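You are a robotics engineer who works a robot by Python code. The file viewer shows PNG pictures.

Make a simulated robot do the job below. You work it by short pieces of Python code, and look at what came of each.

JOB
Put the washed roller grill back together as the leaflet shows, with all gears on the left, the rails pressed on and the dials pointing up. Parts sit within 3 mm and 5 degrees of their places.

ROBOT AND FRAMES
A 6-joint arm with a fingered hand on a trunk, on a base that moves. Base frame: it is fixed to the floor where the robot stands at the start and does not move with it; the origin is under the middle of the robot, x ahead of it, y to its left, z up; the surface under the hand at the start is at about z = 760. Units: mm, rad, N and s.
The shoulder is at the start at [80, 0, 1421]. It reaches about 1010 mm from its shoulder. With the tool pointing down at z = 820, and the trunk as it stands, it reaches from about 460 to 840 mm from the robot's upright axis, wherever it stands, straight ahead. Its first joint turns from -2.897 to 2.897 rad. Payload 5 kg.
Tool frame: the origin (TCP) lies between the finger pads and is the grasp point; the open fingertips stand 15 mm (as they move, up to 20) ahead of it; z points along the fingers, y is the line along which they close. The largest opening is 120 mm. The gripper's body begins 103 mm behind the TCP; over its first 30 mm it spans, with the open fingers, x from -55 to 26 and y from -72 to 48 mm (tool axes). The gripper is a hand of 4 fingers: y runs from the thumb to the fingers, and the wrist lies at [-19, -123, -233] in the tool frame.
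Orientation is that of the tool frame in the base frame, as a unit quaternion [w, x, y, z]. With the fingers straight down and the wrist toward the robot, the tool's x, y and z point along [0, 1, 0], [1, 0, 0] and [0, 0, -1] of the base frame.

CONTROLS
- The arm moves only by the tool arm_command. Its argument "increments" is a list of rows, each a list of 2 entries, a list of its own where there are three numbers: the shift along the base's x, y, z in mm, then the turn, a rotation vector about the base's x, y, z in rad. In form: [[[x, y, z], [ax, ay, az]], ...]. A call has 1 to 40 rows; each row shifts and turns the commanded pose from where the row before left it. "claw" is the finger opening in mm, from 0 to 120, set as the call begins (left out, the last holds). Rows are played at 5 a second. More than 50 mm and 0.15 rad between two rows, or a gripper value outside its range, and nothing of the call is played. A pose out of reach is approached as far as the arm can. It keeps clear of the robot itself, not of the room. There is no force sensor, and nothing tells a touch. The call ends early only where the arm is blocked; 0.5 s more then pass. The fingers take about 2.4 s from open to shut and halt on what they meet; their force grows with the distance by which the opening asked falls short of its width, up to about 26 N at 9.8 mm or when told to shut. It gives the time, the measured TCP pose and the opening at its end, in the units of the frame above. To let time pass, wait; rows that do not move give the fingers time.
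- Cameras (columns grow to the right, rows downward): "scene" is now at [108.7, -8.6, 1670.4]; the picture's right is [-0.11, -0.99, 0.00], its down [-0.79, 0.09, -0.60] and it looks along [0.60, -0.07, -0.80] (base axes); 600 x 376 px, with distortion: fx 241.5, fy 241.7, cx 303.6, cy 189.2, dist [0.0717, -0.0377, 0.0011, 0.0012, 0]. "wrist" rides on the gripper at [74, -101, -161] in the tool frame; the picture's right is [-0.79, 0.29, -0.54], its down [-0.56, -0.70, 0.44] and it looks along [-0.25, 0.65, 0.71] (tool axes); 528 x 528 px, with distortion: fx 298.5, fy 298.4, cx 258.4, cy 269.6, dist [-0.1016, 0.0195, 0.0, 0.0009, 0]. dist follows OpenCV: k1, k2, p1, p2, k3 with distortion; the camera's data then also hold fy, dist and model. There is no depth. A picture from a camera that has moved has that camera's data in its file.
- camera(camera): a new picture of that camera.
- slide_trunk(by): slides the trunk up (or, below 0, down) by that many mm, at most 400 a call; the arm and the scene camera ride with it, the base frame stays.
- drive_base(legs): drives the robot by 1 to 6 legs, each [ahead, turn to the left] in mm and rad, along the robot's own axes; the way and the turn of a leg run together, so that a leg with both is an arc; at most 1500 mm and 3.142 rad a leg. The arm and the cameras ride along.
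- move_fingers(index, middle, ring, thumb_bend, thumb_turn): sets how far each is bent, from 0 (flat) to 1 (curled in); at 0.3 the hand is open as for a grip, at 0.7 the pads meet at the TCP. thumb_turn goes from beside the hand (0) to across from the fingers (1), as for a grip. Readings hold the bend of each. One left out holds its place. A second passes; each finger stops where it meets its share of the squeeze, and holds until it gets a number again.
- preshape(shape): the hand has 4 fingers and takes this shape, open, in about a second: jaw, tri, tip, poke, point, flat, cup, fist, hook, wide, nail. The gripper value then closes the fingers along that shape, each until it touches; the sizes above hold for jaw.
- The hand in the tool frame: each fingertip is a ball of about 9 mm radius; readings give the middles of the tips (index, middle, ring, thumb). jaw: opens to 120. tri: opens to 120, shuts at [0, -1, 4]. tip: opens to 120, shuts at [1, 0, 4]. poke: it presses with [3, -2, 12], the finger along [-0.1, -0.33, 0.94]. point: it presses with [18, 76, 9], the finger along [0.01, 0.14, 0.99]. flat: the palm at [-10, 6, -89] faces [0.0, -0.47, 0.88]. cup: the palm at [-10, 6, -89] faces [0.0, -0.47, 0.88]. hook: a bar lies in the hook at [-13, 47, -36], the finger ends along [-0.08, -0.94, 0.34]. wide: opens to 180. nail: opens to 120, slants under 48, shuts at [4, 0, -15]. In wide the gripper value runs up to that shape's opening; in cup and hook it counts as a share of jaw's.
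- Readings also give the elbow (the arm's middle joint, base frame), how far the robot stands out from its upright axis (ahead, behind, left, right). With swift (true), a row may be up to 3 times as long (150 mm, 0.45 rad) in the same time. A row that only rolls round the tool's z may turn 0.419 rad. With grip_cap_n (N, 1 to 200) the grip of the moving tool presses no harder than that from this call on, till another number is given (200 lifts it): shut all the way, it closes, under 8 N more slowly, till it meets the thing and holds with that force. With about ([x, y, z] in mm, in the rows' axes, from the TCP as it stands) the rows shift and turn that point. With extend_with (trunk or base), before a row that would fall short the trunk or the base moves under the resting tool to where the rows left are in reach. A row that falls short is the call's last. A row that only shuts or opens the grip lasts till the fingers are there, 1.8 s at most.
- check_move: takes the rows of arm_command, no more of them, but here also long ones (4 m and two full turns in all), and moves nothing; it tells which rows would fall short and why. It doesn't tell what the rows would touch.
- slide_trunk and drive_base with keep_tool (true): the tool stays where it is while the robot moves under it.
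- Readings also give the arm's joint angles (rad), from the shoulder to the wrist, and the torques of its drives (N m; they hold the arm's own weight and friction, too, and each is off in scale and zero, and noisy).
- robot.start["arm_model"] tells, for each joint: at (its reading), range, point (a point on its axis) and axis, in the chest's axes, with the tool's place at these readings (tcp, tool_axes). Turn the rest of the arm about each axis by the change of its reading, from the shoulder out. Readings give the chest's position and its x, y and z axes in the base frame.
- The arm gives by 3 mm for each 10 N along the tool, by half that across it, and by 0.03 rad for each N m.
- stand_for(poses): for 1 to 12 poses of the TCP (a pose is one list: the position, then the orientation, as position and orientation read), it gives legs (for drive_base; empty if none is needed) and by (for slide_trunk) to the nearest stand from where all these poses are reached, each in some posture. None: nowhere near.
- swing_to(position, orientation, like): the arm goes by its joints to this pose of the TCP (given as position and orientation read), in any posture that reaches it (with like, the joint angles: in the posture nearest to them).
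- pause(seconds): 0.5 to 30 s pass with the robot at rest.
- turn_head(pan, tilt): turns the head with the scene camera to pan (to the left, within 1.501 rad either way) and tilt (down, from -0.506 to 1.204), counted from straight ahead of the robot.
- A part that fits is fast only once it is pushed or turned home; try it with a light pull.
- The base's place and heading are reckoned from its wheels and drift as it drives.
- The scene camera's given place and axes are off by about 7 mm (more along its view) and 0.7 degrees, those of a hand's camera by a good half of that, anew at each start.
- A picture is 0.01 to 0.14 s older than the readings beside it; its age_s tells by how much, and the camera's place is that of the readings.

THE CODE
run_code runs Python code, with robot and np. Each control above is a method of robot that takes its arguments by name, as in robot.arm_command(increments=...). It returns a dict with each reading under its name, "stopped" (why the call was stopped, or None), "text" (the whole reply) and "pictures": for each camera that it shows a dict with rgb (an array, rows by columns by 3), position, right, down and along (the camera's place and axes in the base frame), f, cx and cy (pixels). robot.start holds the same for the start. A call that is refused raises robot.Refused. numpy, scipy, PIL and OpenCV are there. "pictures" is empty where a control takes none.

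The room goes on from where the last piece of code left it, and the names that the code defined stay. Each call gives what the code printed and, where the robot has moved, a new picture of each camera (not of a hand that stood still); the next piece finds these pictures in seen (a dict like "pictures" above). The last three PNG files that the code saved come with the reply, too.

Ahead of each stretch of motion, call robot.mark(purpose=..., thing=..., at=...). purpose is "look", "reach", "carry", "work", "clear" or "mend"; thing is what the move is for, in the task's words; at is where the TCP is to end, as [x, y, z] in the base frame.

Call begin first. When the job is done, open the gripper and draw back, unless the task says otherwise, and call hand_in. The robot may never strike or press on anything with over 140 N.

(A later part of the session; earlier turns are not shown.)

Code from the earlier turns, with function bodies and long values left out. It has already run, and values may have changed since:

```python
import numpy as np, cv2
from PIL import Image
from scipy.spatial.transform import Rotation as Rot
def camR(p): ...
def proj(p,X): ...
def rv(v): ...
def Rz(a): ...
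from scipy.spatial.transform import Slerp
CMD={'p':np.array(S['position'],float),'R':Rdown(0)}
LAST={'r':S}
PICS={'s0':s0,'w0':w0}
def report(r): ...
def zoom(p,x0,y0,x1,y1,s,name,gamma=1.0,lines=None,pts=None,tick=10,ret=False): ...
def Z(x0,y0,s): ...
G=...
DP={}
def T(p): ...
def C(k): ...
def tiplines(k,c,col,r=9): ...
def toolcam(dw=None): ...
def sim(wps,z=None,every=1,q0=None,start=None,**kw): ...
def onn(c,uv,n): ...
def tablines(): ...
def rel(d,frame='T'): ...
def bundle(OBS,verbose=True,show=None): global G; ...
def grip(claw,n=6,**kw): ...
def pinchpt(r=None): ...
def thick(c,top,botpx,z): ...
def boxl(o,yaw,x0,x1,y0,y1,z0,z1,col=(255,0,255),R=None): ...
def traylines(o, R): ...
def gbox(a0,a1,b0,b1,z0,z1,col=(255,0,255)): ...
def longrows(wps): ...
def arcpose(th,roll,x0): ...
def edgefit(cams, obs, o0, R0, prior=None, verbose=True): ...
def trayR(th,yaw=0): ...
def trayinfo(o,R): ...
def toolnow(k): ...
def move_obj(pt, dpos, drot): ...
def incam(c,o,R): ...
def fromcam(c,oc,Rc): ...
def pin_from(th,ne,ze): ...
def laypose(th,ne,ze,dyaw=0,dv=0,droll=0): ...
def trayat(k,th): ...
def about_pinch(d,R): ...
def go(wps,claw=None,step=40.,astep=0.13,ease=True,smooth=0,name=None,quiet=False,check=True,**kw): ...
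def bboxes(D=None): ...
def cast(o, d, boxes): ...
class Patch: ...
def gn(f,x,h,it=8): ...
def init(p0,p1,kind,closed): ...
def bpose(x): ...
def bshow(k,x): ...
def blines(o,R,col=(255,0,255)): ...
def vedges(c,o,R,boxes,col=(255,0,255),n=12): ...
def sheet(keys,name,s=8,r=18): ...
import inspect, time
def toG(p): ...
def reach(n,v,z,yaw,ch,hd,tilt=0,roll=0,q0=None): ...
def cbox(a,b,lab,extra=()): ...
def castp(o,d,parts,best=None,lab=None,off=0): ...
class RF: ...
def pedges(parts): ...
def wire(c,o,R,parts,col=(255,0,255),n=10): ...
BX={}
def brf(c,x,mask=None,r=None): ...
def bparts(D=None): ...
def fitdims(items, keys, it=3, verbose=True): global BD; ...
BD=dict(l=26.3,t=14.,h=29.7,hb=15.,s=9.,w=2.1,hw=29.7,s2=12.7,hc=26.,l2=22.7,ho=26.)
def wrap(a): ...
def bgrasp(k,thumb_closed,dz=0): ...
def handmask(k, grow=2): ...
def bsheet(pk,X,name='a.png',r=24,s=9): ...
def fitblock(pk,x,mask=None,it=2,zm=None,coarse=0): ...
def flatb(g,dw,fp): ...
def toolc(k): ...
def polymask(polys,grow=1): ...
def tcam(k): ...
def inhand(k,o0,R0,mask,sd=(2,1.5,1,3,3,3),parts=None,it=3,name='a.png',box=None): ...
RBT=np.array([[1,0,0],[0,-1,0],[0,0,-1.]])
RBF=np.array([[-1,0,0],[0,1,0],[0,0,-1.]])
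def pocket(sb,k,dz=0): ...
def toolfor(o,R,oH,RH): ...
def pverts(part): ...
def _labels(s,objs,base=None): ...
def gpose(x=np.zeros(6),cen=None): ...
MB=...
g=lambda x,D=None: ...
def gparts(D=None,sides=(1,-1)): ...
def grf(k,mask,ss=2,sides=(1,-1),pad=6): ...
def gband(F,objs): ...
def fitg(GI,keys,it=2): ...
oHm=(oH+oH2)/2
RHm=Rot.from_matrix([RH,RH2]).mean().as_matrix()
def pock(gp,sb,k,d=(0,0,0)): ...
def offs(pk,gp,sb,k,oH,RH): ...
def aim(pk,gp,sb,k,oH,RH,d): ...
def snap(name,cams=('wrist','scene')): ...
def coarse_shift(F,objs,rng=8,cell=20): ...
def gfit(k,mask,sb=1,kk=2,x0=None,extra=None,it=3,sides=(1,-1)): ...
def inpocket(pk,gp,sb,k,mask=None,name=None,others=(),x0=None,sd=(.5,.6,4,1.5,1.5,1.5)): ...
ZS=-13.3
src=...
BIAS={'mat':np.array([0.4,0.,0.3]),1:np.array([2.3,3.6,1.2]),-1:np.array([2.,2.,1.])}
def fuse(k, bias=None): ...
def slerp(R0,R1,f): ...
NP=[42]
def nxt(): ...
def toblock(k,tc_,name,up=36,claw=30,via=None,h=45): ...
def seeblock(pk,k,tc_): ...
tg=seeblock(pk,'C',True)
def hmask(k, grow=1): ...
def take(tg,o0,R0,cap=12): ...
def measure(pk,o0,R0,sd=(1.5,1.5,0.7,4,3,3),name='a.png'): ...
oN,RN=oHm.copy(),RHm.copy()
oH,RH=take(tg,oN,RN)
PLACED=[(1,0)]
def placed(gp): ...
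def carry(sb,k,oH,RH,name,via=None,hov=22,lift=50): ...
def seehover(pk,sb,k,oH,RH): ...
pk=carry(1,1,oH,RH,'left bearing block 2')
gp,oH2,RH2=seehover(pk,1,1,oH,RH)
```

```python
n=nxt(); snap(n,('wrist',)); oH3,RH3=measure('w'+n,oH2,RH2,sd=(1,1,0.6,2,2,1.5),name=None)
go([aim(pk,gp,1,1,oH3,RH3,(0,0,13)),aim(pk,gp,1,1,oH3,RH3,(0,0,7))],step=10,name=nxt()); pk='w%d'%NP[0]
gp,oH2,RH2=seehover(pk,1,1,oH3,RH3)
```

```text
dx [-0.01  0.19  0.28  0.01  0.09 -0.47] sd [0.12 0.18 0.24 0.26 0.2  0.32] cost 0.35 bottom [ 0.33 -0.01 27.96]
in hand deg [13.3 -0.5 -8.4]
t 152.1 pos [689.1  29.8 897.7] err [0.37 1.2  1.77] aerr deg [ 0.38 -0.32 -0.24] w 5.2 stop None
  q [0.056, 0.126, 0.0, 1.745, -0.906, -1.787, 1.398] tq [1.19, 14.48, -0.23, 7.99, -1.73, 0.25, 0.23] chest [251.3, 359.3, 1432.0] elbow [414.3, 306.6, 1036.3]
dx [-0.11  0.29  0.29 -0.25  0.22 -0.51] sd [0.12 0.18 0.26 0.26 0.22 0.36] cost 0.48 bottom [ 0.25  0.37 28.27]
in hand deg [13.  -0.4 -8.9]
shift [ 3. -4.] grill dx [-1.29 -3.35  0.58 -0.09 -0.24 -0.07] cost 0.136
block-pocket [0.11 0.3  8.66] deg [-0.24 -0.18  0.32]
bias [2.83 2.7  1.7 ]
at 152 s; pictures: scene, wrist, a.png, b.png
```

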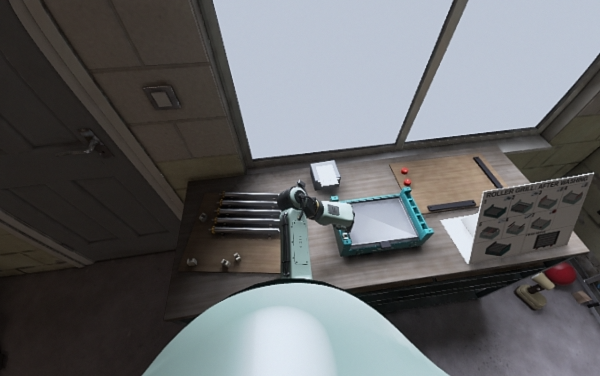

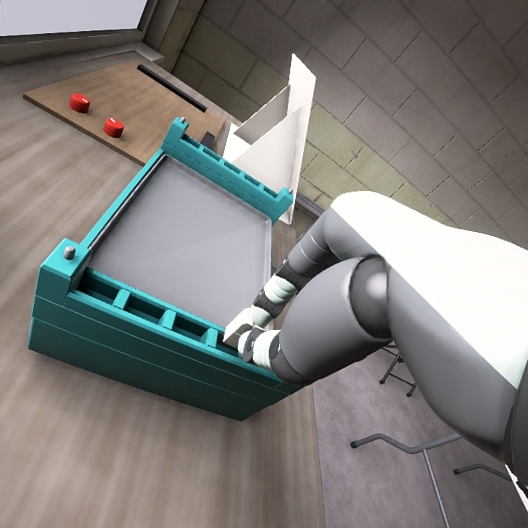

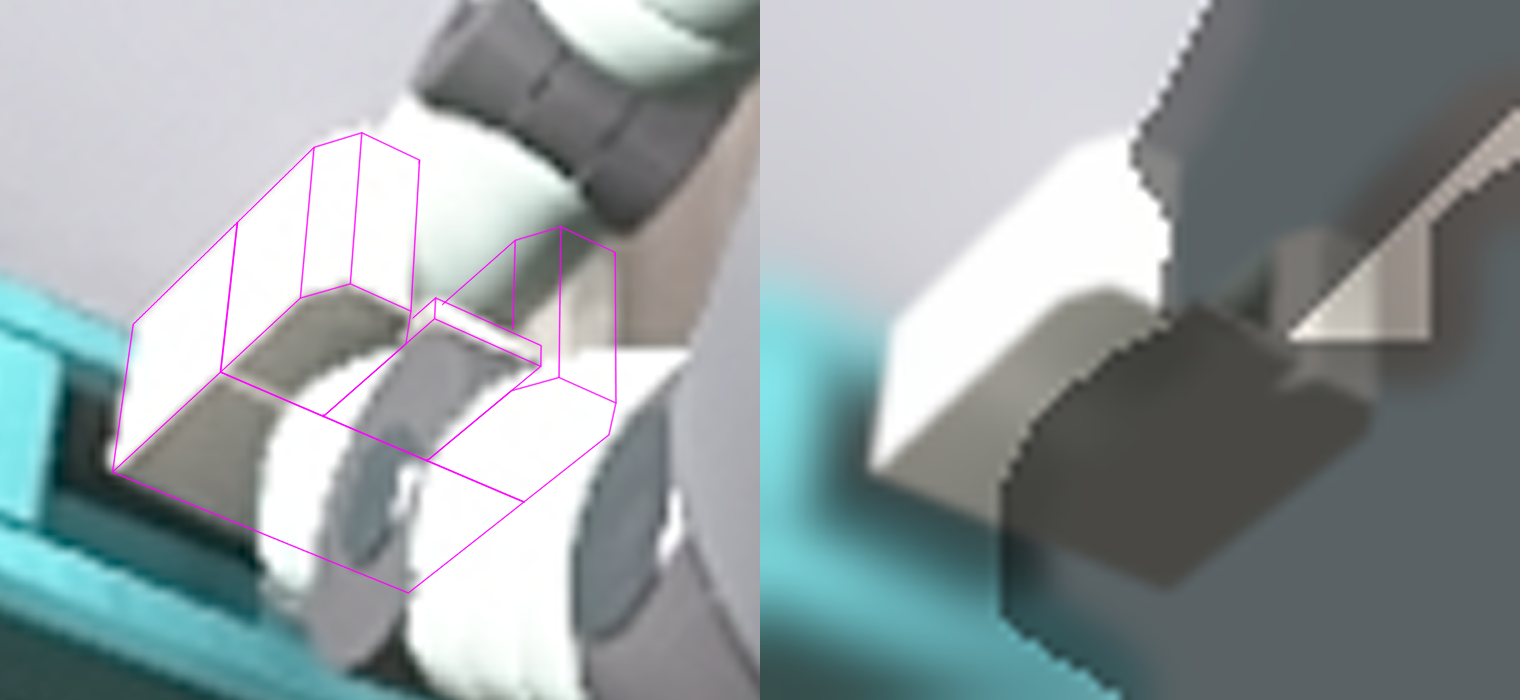

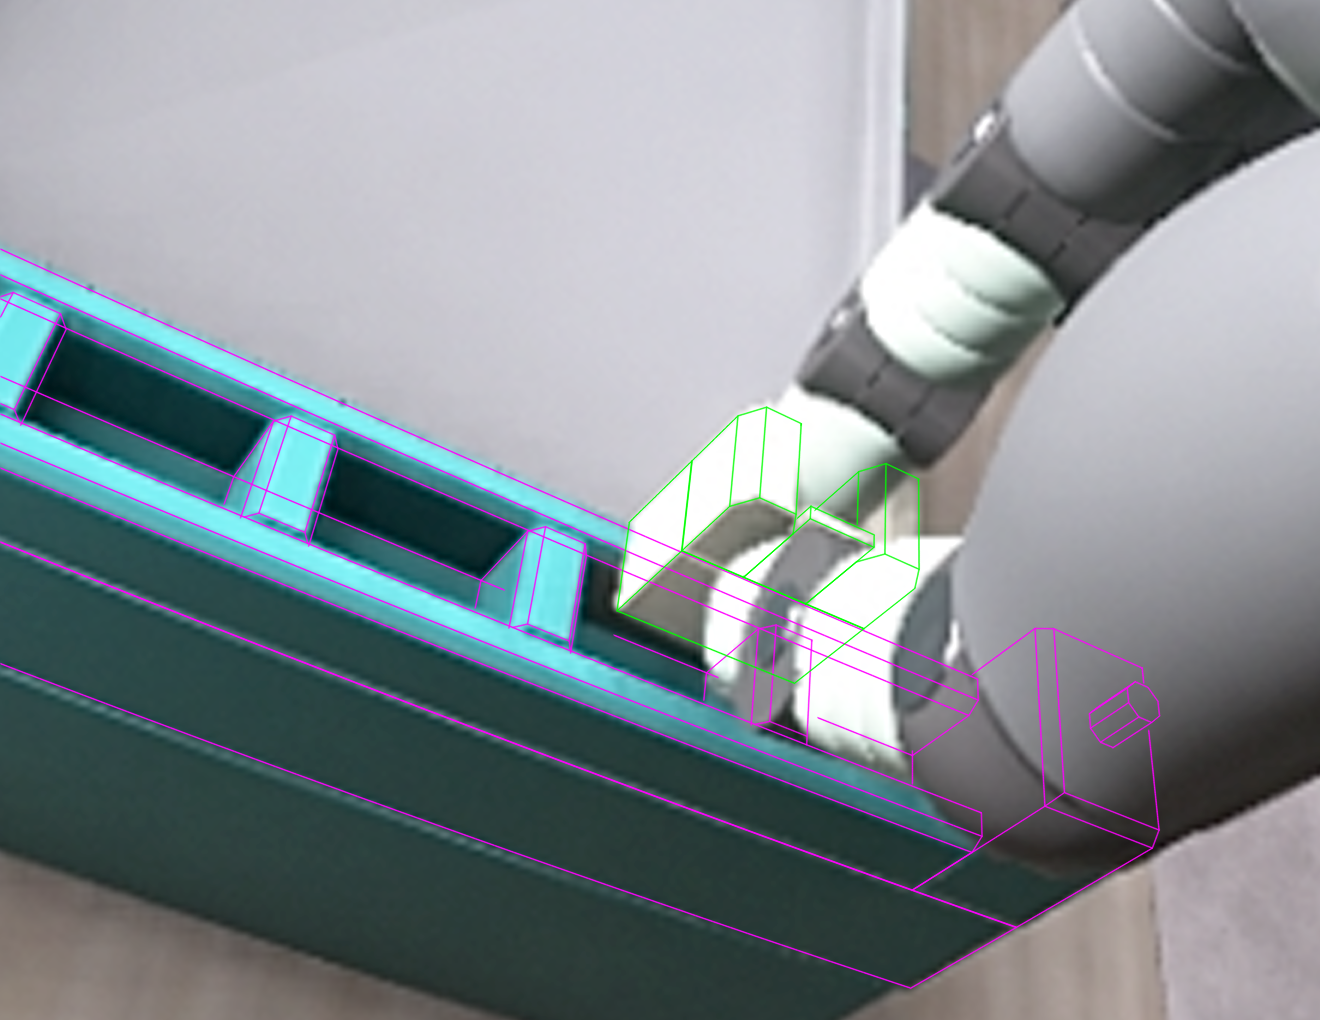

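```python
def insert(pk,gp,sb,k,oH,RH,name,z0=None,dz=-9.5,d=(0,0)):
    wp=([aim(pk,gp,sb,k,oH,RH,(*d,z0))] if z0 else [])+[aim(pk,gp,sb,k,oH,RH,(*d,dz))]
    go(wp,step=8,quiet=True); report(LAST['r']); n=nxt(); snap(n,('wrist',)); k1='w'+n
    g1=gfit(k1,MB&handmask(k1,1),sb,k,extra=placed,sides=(sb,),it=2); dd,a=offs(k1,g1,sb,k,oH,RH)
    o,R=inhand(k1,oH,RH,hmask(k1)&~polymask([[(200,325),(226,330),(245,342),(245,370),(200,370)]],0).__invert__(),sd=(1,1,0.6,2,2,1.5),name=None,it=1) if False else (oH,RH)
    c=C(k1); pt,Rt=toolc(k1); zoom(c,190,280,300,380,9,'a.png',0.8,lines=wire(c,pt+Rt@oH,Rt@RH,bparts(),(0,255,0)))
    A=PICS[k1]['rgb'][303:326,238:252].astype(float); 
    if dd[2]>-6: raise RuntimeError('not in')
    return g1
def release(sb,k,name,claw=30):
    robot.mark(purpose='clear',thing=name,at=rel([0,0,36]).tolist())
    grip(claw,1); n=nxt(); snap(n,('wrist',)); pk='w'+n; gp=gfit(pk,MB&handmask(pk,1),sb,k,extra=placed,it=2)
    x=inpocket(pk,gp,sb,k,handmask(pk,1),'b.png',others=[q for q in PLACED if q[0]==sb]); PLACED.append((sb,k)); return x
insert(pk,gp,1,1,oH2,RH2,'left bearing block 2'); release(1,1,'left bearing block 2')
```

```text
t 152.9 pos [689.1  28.8 877.9] err [0.39 0.65 0.1 ] aerr deg [ 0.14 -0.22  0.05] w 5.2 stop None
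  q [0.058, 0.12, 0.0, 1.698, -0.897, -1.754, 1.438] tq [0.85, 13.31, -0.48, 8.07, -1.47, 0.31, 0.25] chest [251.7, 359.5, 1432.0] elbow [410.3, 309.7, 1031.9]
shift [ 3. -3.] grill dx [-0.9  -3.62  0.05  0.15  0.13 -0.03] cost 0.145
block-pocket [ 0.66  0.25 -9.21] deg [-0.42 -0.32  0.45]
t 154.6 pos [690.3  28.8 881. ] err [1.59 0.65 3.2 ] aerr deg [ 0.01 -0.3   0.06] w 36.2 stop None
  q [0.058, 0.12, 0.0, 1.7, -0.897, -1.754, 1.438] tq [0.81, 13.03, -0.26, 7.44, -1.42, -0.09, 0.15] chest [251.6, 359.7, 1432.1] elbow [410.3, 309.7, 1031.9]
  tips [[-0.5, 31.6, 5.3], [-12.4, -5.4, -55.5], [-32.2, -8.3, -64.3], [-1.2, -24.9, 4.0]] bend [0.54, 0.93, 0.95, 0.6, 1.0]
shift [ 2. -4.] grill dx [-0.62 -3.25  0.54 -0.17 -0.07  0.05] cost 0.137
pocket 1 1 off [ 0.07 -0.58  1.64 -1.88  0.11 -2.78] cost 0.44
at 155 s; pictures: scene, wrist, a.png, b.png
```

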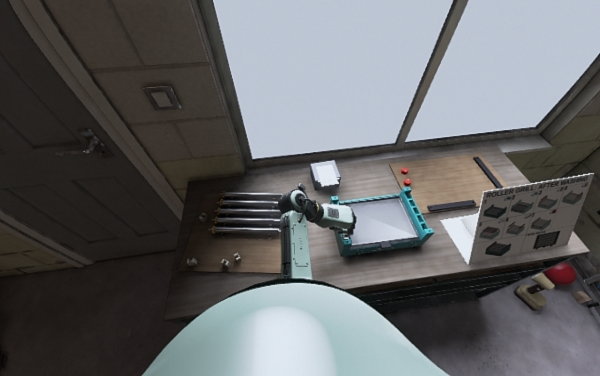

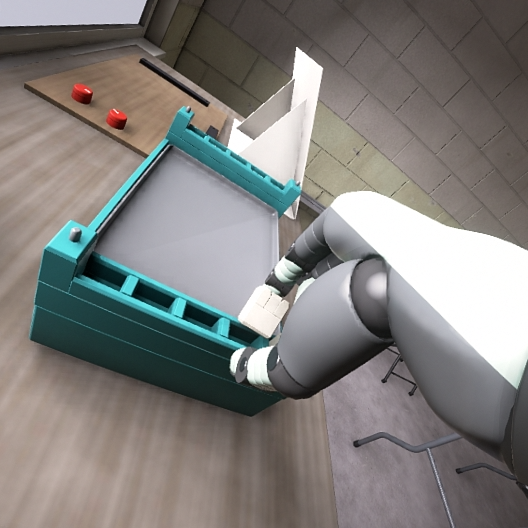

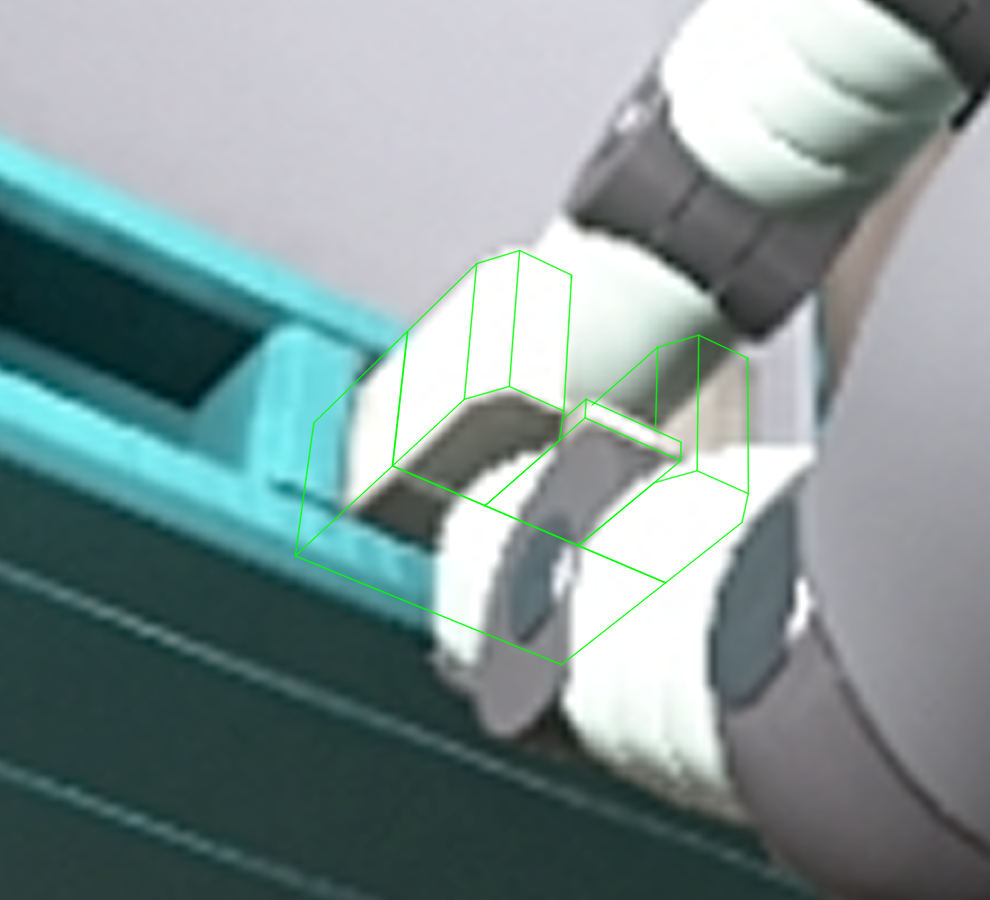

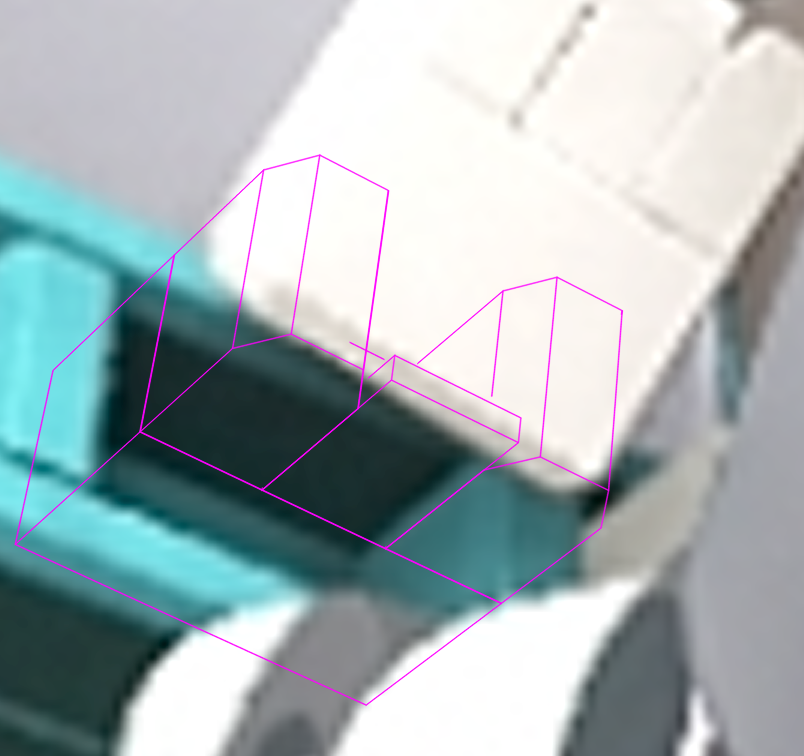

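```python
PLACED=[(1,0)]
n=nxt(); snap(n); pk='w'+n; print(pk,PICS[pk]['rd']['fingertips'])
c=C(pk); a=zoom(C('w%d'%(NP[0]-1)),215,255,315,365,7,'',1.6,ret=True); b=zoom(c,215,255,315,365,7,'',1.6,lines=tiplines(pk,c,(0,255,0)),ret=True); Image.fromarray(np.hstack([a,b])).save('a.png')
cs=C('s'+n); u=proj(cs,pocket(1,1)[0])[0].astype(int); zoom(cs,u[0]-30,u[1]-30,u[0]+30,u[1]+30,14,'b.png',0.8)
```

```text
w50 [[-0.5, 31.6, 5.3], [-12.4, -5.4, -55.5], [-32.2, -8.3, -64.3], [-1.2, -24.9, 4.0]]
at 155 s; pictures: a.png, b.png
```

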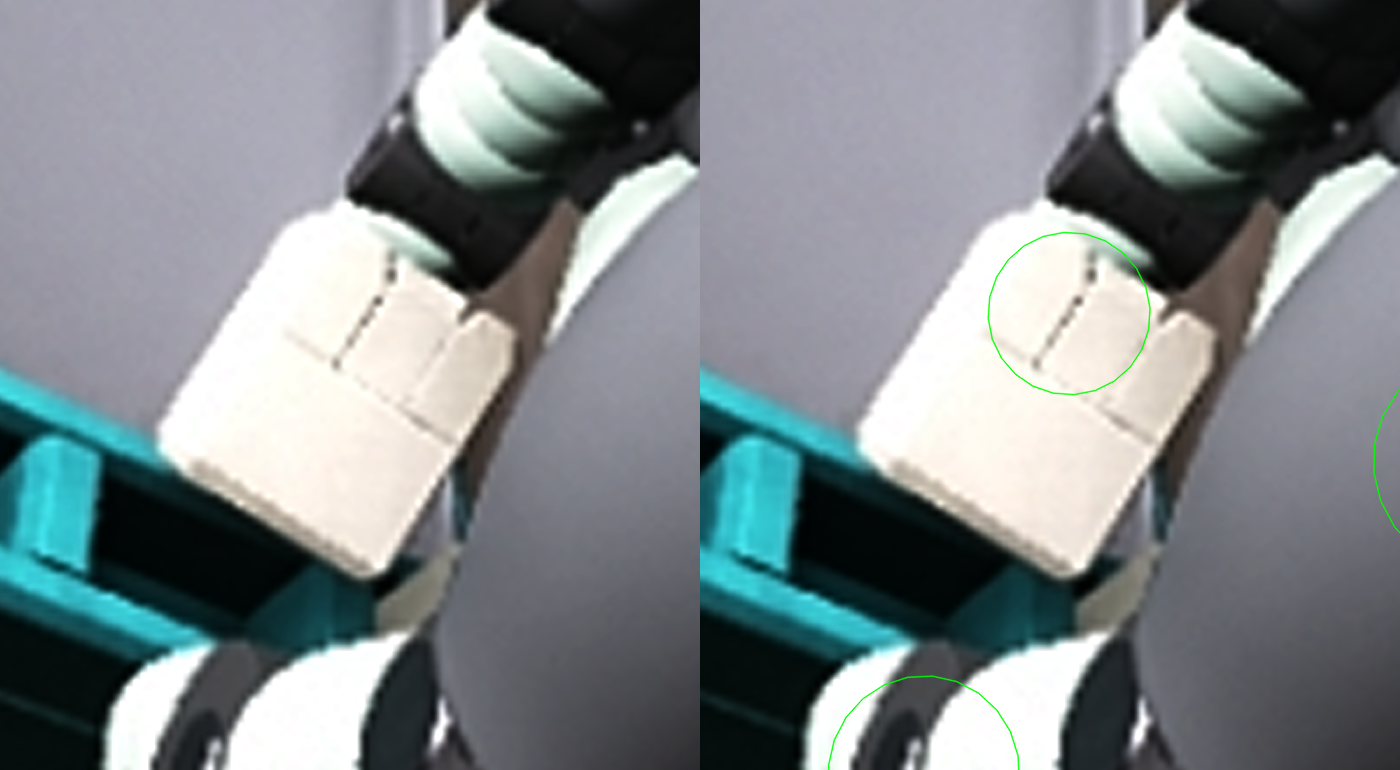

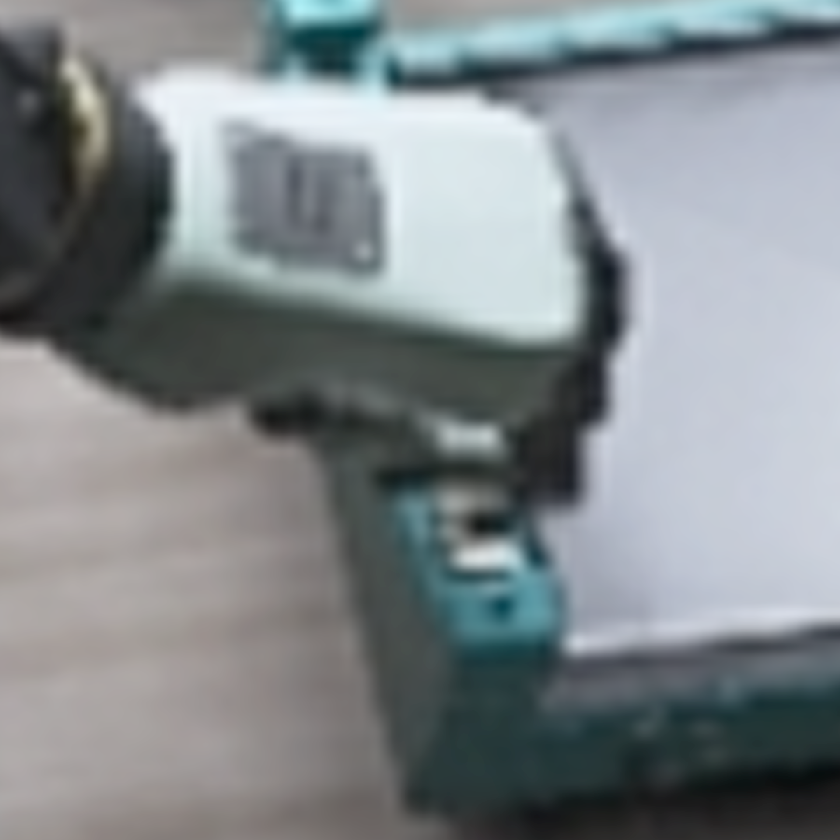

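```python
def bparts2(cb=2.6,cw=1.3):
    P=bparts(); l,t=BD['l']/2,BD['t']/2
    P[0]=cbox([-l,-t,-cb],[l,t,BD['hb']],[1,2,3,4,5,7],[([cb,0,-cw],[l,0,0],16),([-cb,0,-cw],[-l,0,0],17),([0,cb,-cw],[0,t,0],18),([0,-cb,-cw],[0,-t,0],19)]); return P
z=Z(215,255,7); tc=tcam('w50')
pts=[([13.15,6.8,0],z(188,455)),([-13.15,6.8,0],z(385,565)),([-13.15,6.8,15.4],z(455,440)),([4.5,6.8,15.4],z(335,365)),([-4.5,6.8,15.4],z(405,408)),([-11.25,6.8,29.4],z(512,330)),([-13.15,6.8,26],z(513,360)),([-6.3,6.8,29.4],z(485,312)),([4.5,6.8,26],z(392,283)),([13.15,-6.8,0],z(157,432)),([13.15,-6.8,26],z(280,237))]
R0=rv([np.radians(70),0,0])@RBT; ball=np.array([-0.5,31.6,5.3]); o0=ball-R0@[0,-3.5,24.5]
o,R=edgefit({'t':tc},[('t',p,np.array(uv)) for p,uv in pts],o0,R0)
print(o,np.degrees(Rot.from_matrix(R@RBT.T).as_rotvec()),'ball in block',R.T@(ball-o))
mk=polymask([[z(*q) for q in [(345,205),(380,215),(470,290),(560,200),(700,0),(480,0),(350,170)]],[z(*q) for q in [(590,280),(700,150),(700,770),(440,770),(445,590),(500,420)]]],1)
oS,RS=inhand('w50',o,R,mk,sd=(2,2,2,5,5,5),parts=bparts2(),box=[228,275,298,348]); print(np.degrees(Rot.from_matrix(RS@RBT.T).as_rotvec()),'ball in block',RS.T@(ball-oS))
gp=gfit('w50',MB&handmask('w50',1)&polymask([[(230,270),(300,270),(300,345),(230,345)]]),1,1,extra=placed,it=2)
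pt,Rt=toolc('w50'); po,pR=pock(gp,1,1); inP=lambda x:pR.T@(pt+Rt@np.array(x)-po)
print('ball',inP(ball),'thumb',inP([-1.2,-24.9,4]),'block deg',np.degrees(Rot.from_matrix(pR.T@Rt@RS).as_rotvec()))
for q in ([0,6.8,0],[0,5.5,-2.6],[0,-5.5,-2.6],[0,-6.8,0],[0,-6.8,29.4],[0,6.8,29.4],[13,0,0],[-13,0,0]): print(q,'tool',(oS+RS@q).round(1),'pocket',inP(oS+RS@q).round(1))
```

```text
res [ 1.  -0.4  0.6  0.7  0.9  1.1  0.   0.3 -0.7  0.1  0.  -0.1 -0.5  0.6 -1.  -0.8 -0.8 -0.   0.3 -0.5  0.1 -1.1] sd [0.67 1.05 1.36 1.54 1.42 0.9 ]
[-3.05 11.45 16.87] [57.35  0.69 -3.12] ball in block [ 2.14 -1.25 23.24]
dx [-0.09  0.31  0.04 -3.59  0.61 -0.63] sd [0.11 0.13 0.19 0.54 0.74 0.52] cost 0.46 bottom [-3.2  12.47 17.94]
[53.75  0.83 -3.99] ball in block [ 2.21 -1.27 22.95]
shift [ 2. -4.] grill dx [-0.61 -3.25  0.53 -0.17 -0.07  0.05] cost 0.136
ball [ -4.65 -24.96  20.6 ] thumb [ 3.16 29.8   9.  ] block deg [40.29 -4.92 -3.58]
[0, 6.8, 0] tool [-3.7  8.5 12.5] pocket [-4.3 -3.9  8.3]
[0, 5.5, -2.6] tool [-3.6  7.1 15.1] pocket [-4.1 -3.2  5.5]
[0, -5.5, -2.6] tool [-2.9 13.6 23.9] pocket [ -4.4 -11.6  -1.7]
[0, -6.8, 0] tool [-2.8 16.5 23.4] pocket [ -4.7 -14.2  -0.5]
[0, -6.8, 29.4] tool [-2.2 40.2  6. ] pocket [ -7.7 -33.1  21.8]
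[0, 6.8, 29.4] tool [-3.1 32.2 -4.9] pocket [ -7.3 -22.8  30.6]
[13, 0, 0] tool [ 9.8 11.8 17.4] pocket [  8.4 -10.2   4.6]
[-13, 0, 0] tool [-16.2  13.2  18.5] pocket [-17.5  -7.9   3.1]
at 155 s; pictures: a.png
```

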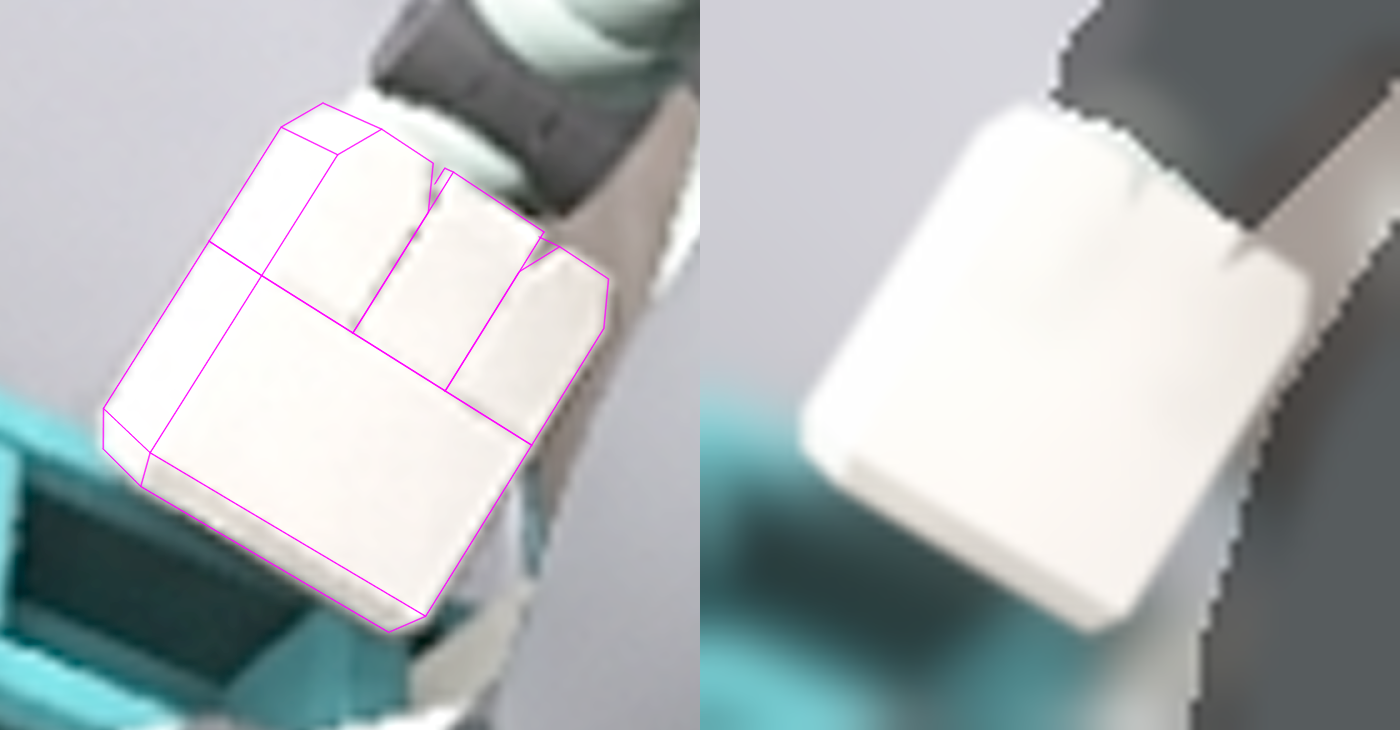

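```python
robot.mark(purpose='mend',thing='left bearing block 2',at=rel([2,0,22]).tolist())
go([(rel([0,0,6]),None),(rel([2,0,22]),None)],step=10,quiet=True)
r=robot.move_fingers(thumb_bend=0.73); LAST['r']=r; print(r['fingertips'],r['bend'],r['stopped'])
n=nxt(); snap(n,('wrist',)); pk='w'+n; tc=tcam(pk)
zoom(tc,205,255,315,385,9,'a.png',1.2,lines=wire(tc,oS,RS,bparts2())+tiplines(pk,C(pk),(0,255,0))[:0])
```

```text
[[0.2, 25.1, 5.9], [-11.9, -4.3, -55.4], [-33.2, -7.7, -65.0], [1.8, 2.9, -1.1]] [0.57, 0.93, 0.95, 0.74, 1.0] None
at 157 s; pictures: scene, wrist, a.png
```

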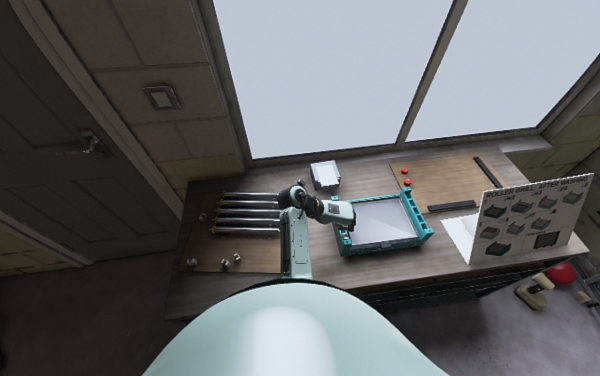

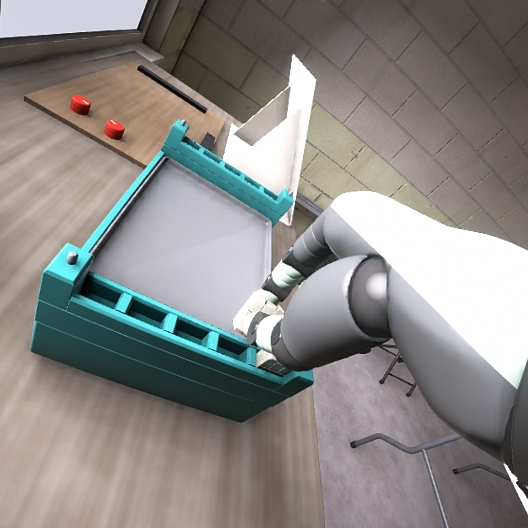

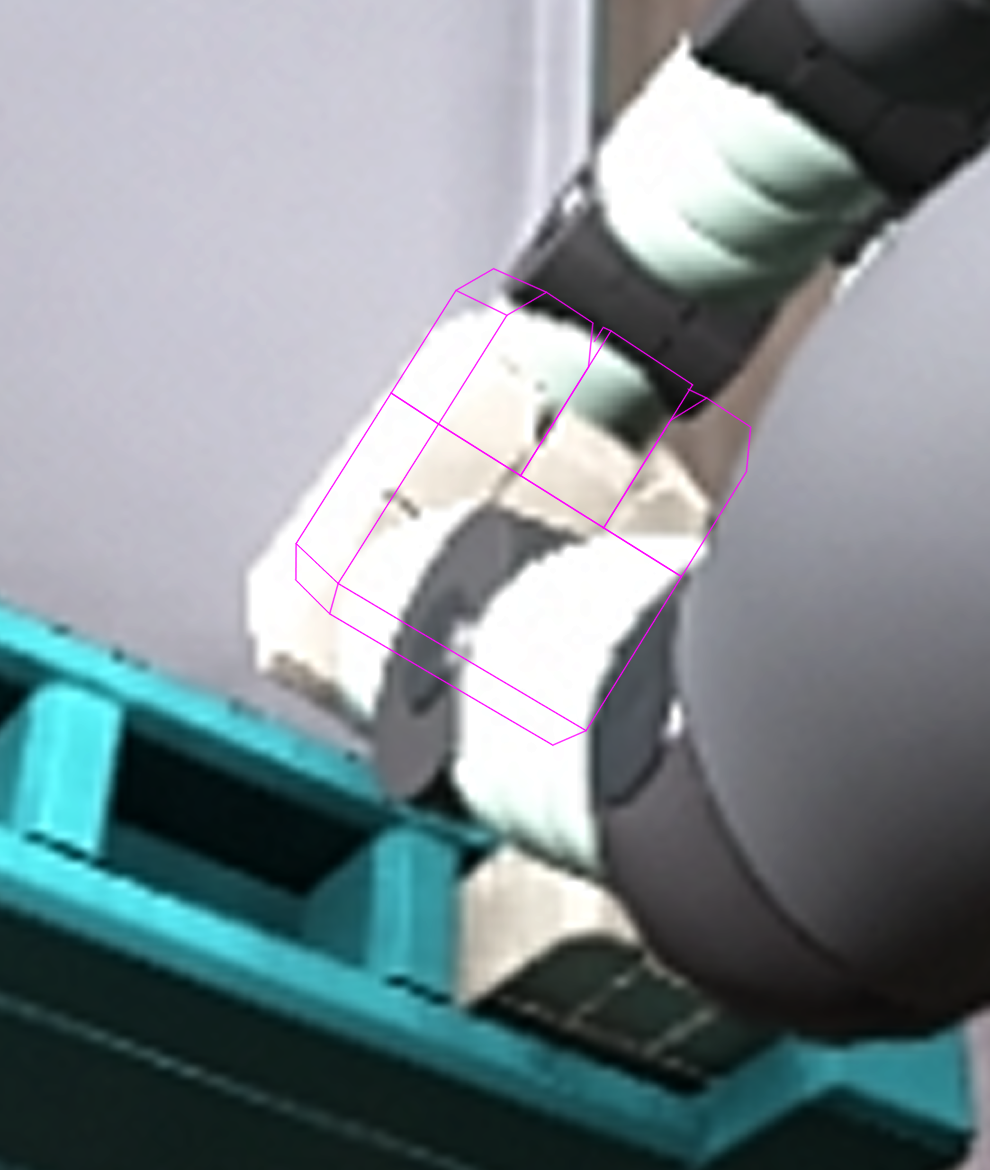

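```python
z=Z(205,255,9)
mk=polymask([[z(*q) for q in [(500,300),(520,350),(560,405),(640,445),(700,420),(990,100),(990,0),(680,0)]],[z(*q) for q in [(490,500),(590,540),(710,540),(730,430),(990,200),(990,1100),(380,800),(345,690),(340,600),(400,525)]]],1)
ball=np.array([0.2,25.1,5.9])
for a in (35,45):
    R0=rv([np.radians(a),0,0])@rv([0,0,np.radians(-4)])@RBT; o0=ball-R0@[2.2,-1.3,23]
    o,R=inhand(pk,o0,R0,mk,sd=(2,2,1,8,5,5),parts=bparts2(),box=[222,280,295,345]); print(np.degrees(Rot.from_matrix(R@RBT.T).as_rotvec()),'ball in block',R.T@(ball-o),'thumb',R.T@(np.array([1.8,2.9,-1.1])-o))
```

```text
dx [ 0.53 -0.22  0.47  7.02 -0.19 -2.02] sd [0.2  0.33 0.46 0.83 0.52 0.69] cost 0.4 bottom [-2.04  8.85 23.03]
[42.03  0.66 -5.73] ball in block [ 1.6  -0.78 23.65] thumb [ 5.44 20.13 14.04]
dx [ 0.73 -1.13 -0.7  -3.99  2.58 -2.12] sd [0.21 0.36 0.51 0.83 0.61 0.65] cost 0.43 bottom [-1.2   7.92 21.6 ]
[40.93  3.04 -6.83] ball in block [ 1.23 -2.84 23.11] thumb [ 5.46 18.14 13.81]
at 157 s; pictures: a.png
```

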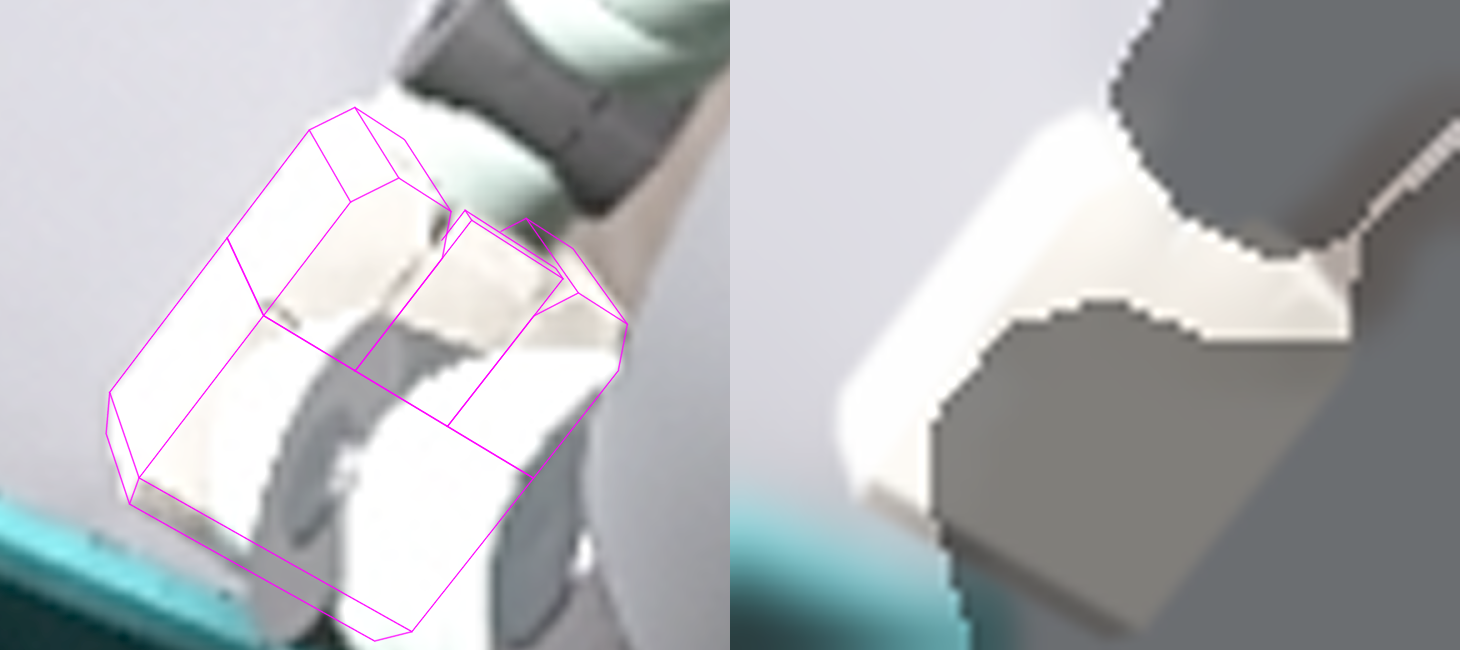

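```python
r=robot.move_fingers(index=0.70); LAST['r']=r; print(r['fingertips'],r['bend'],r['stopped'])
n=nxt(); snap(n,('wrist',)); pk='w'+n; tc=tcam(pk)
zoom(tc,205,255,315,385,9,'a.png',1.2)
```

```text
[[2.1, 29.2, 5.7], [-11.3, -3.9, -56.1], [-33.2, -7.7, -65.0], [2.2, -3.1, 1.1]] [0.55, 0.93, 0.95, 0.73, 1.0] None
at 158 s; pictures: scene, wrist, a.png
```

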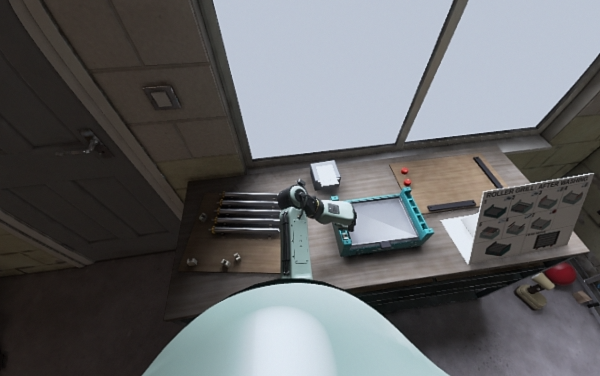

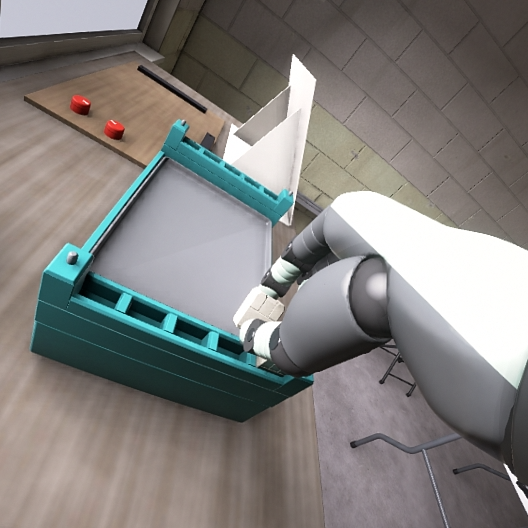

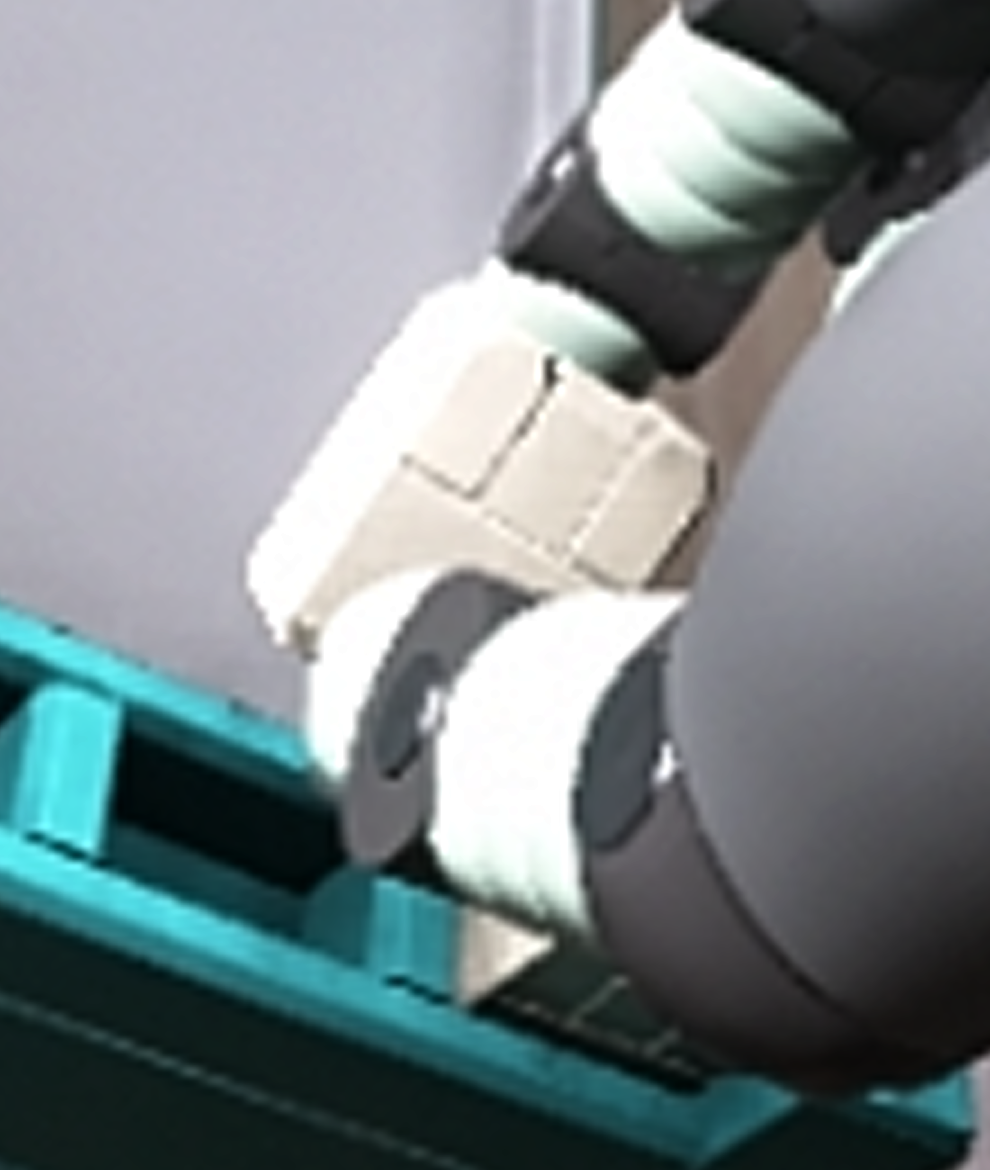

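```python
n=nxt(); snap(n,('wrist',)); pk='w'+n; print(PICS[pk]['rd']['fingertips'])
z=Z(205,255,9)
mk=polymask([[z(*q) for q in [(490,260),(510,320),(560,360),(640,400),(700,370),(990,100),(990,0),(680,0)]],[z(*q) for q in [(460,565),(540,590),(680,590),(730,480),(990,200),(990,1100),(340,850),(305,700),(315,630),(380,575)]]],1)
ball=np.array([2.1,29.2,5.7]); R0=rv([np.radians(45),0,0])@rv([0,0,np.radians(-4)])@RBT; o0=ball-R0@[2.2,-1.3,23]
o,R=inhand(pk,o0,R0,mk,sd=(2,2,1,8,5,5),parts=bparts2(),box=[222,275,295,345]); print(np.degrees(Rot.from_matrix(R@RBT.T).as_rotvec()),'ball in block',R.T@(ball-o))
for a in (25,35,45):
    Rh=rv([np.radians(a),0,0])@rv([0,0,np.radians(-4)])@RBT; oh=np.array([0,38,5])-Rh@[0,-2,23]
    sim([toolfor(*pocket(1,1,22),oh,Rh),toolfor(*pocket(1,1,-13),oh,Rh)])
```

```text
[[2.1, 29.2, 5.7], [-11.3, -3.9, -56.1], [-33.2, -7.7, -65.0], [2.2, -3.1, 1.1]]
dx [-0.05 -0.59  0.75  0.07  1.89 -5.91] sd [0.15 0.23 0.29 0.89 0.51 0.51] cost 0.34 bottom [-1.23 11.58 21.9 ]
[ 45.05   1.04 -10.14] ball in block [ 1.93 -1.37 24.05]
4 rows; max err 0.0 leaf 452 grill 41 elbow z 1032 qmin [-0.1   0.11  1.54 -1.09 -1.78  1.42] qmax [ 0.01  0.12  1.71 -0.97 -1.73  1.57] end [-0.1   0.11  1.54 -1.09 -1.73  1.57]
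6 rows; max err 0.0 leaf 446 grill 42 elbow z 1032 qmin [-0.15  0.12  1.38 -1.26 -1.78  1.42] qmax [ 0.02  0.13  1.71 -0.97 -1.73  1.69] end [-0.15  0.13  1.38 -1.24 -1.73  1.69]
7 rows; max err 0.0 leaf 445 grill 43 elbow z 1033 qmin [-0.18  0.12  1.18 -1.4  -1.78  1.42] qmax [ 0.02  0.17  1.7  -0.97 -1.75  1.82] end [-0.18  0.17  1.18 -1.38 -1.75  1.82]
at 158 s; pictures: a.png
```

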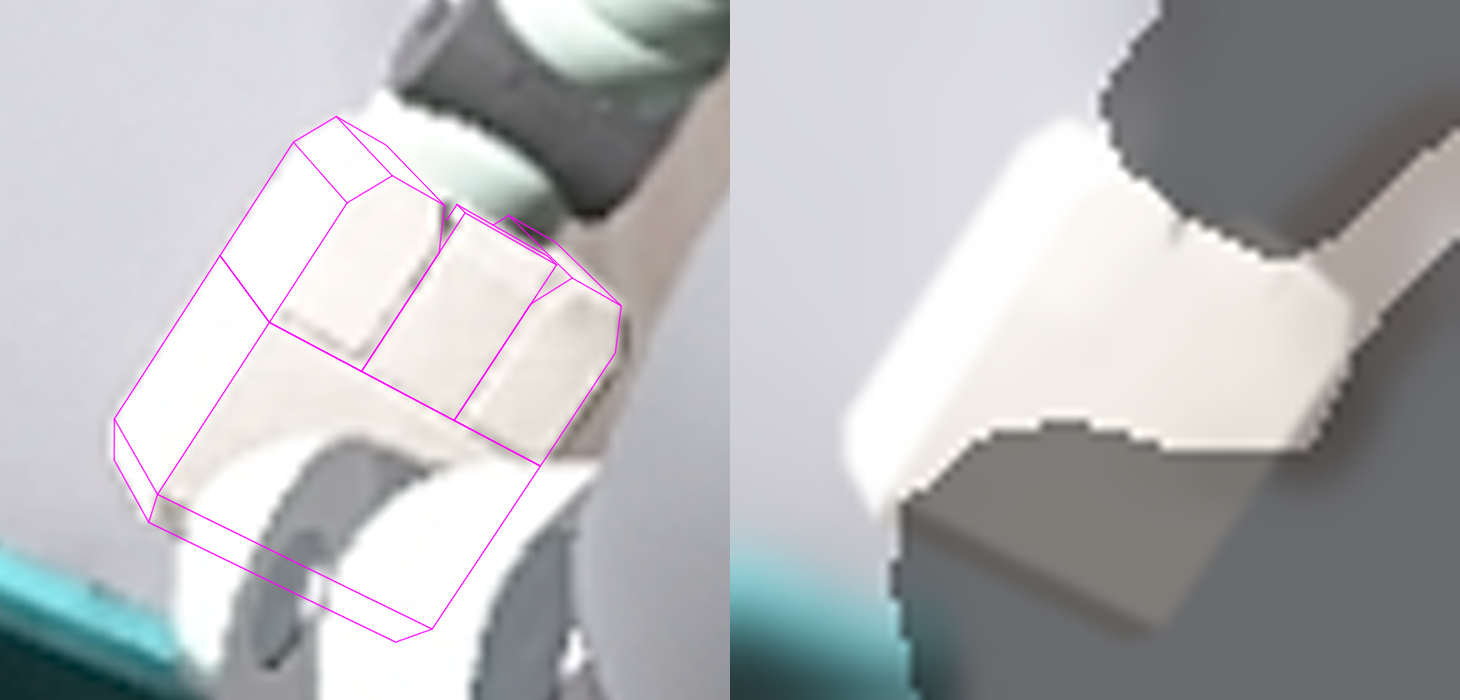

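```python
Rh=rv([np.radians(44),0,0])@rv([0,0,np.radians(-6)])@RBT; oh=np.array([0.,38.5,5])-Rh@[1.9,-1.4,23.6]
p,R=toolfor(*pocket(1,1,24),oh,Rh); p=p-BIAS[1]
pt,Rt=CMD['p']+BIAS[1],CMD['R']; o1,R1=pocket(1,1,24); b0=pt+Rt@oh; print('bottom now',Rz(G['yaw']).T@(b0-pocket(1,1)[0]))
wp=[]
for f in (0.25,0.5,0.75,1):
    Rf=slerp(Rt,R,f); wp.append((b0+(o1-b0)*f+[0,0,4*np.sin(np.pi*f)]-Rf@oh-BIAS[1],Rf))
robot.mark(purpose='mend',thing='left bearing block 2',at=p.tolist())
n=nxt(); go(wp,claw=60,grip_cap_n=200,step=20,astep=0.09,name=n); pk='w'+n; print(LAST['r']['fingertips'])
tc=tcam(pk); c=C(pk); zoom(c,170,220,340,390,8,'a.png',1.0,lines=wire(c,*gpose(),gparts(sides=(1,))[1:-2]))
```

```text
bottom now [ -4.08 -17.5   23.74]
t 160.2 pos [701.3  50.6 887.6] err [1.61 2.45 2.79] aerr deg [-0.06 -0.25 -0.09] w 60.7 stop None
  q [-0.171, 0.168, 0.0, 1.318, -1.389, -1.798, 1.702] tq [0.62, 15.56, -0.56, 7.77, -2.22, -0.44, 0.23] chest [251.5, 359.5, 1432.0] elbow [436.3, 328.3, 1036.2]
[[2.3, 38.9, 5.8], [-11.3, -3.9, -56.1], [-33.2, -7.7, -65.0], [0.3, -40.4, 2.5]]
at 160 s; pictures: scene, wrist, a.png
```

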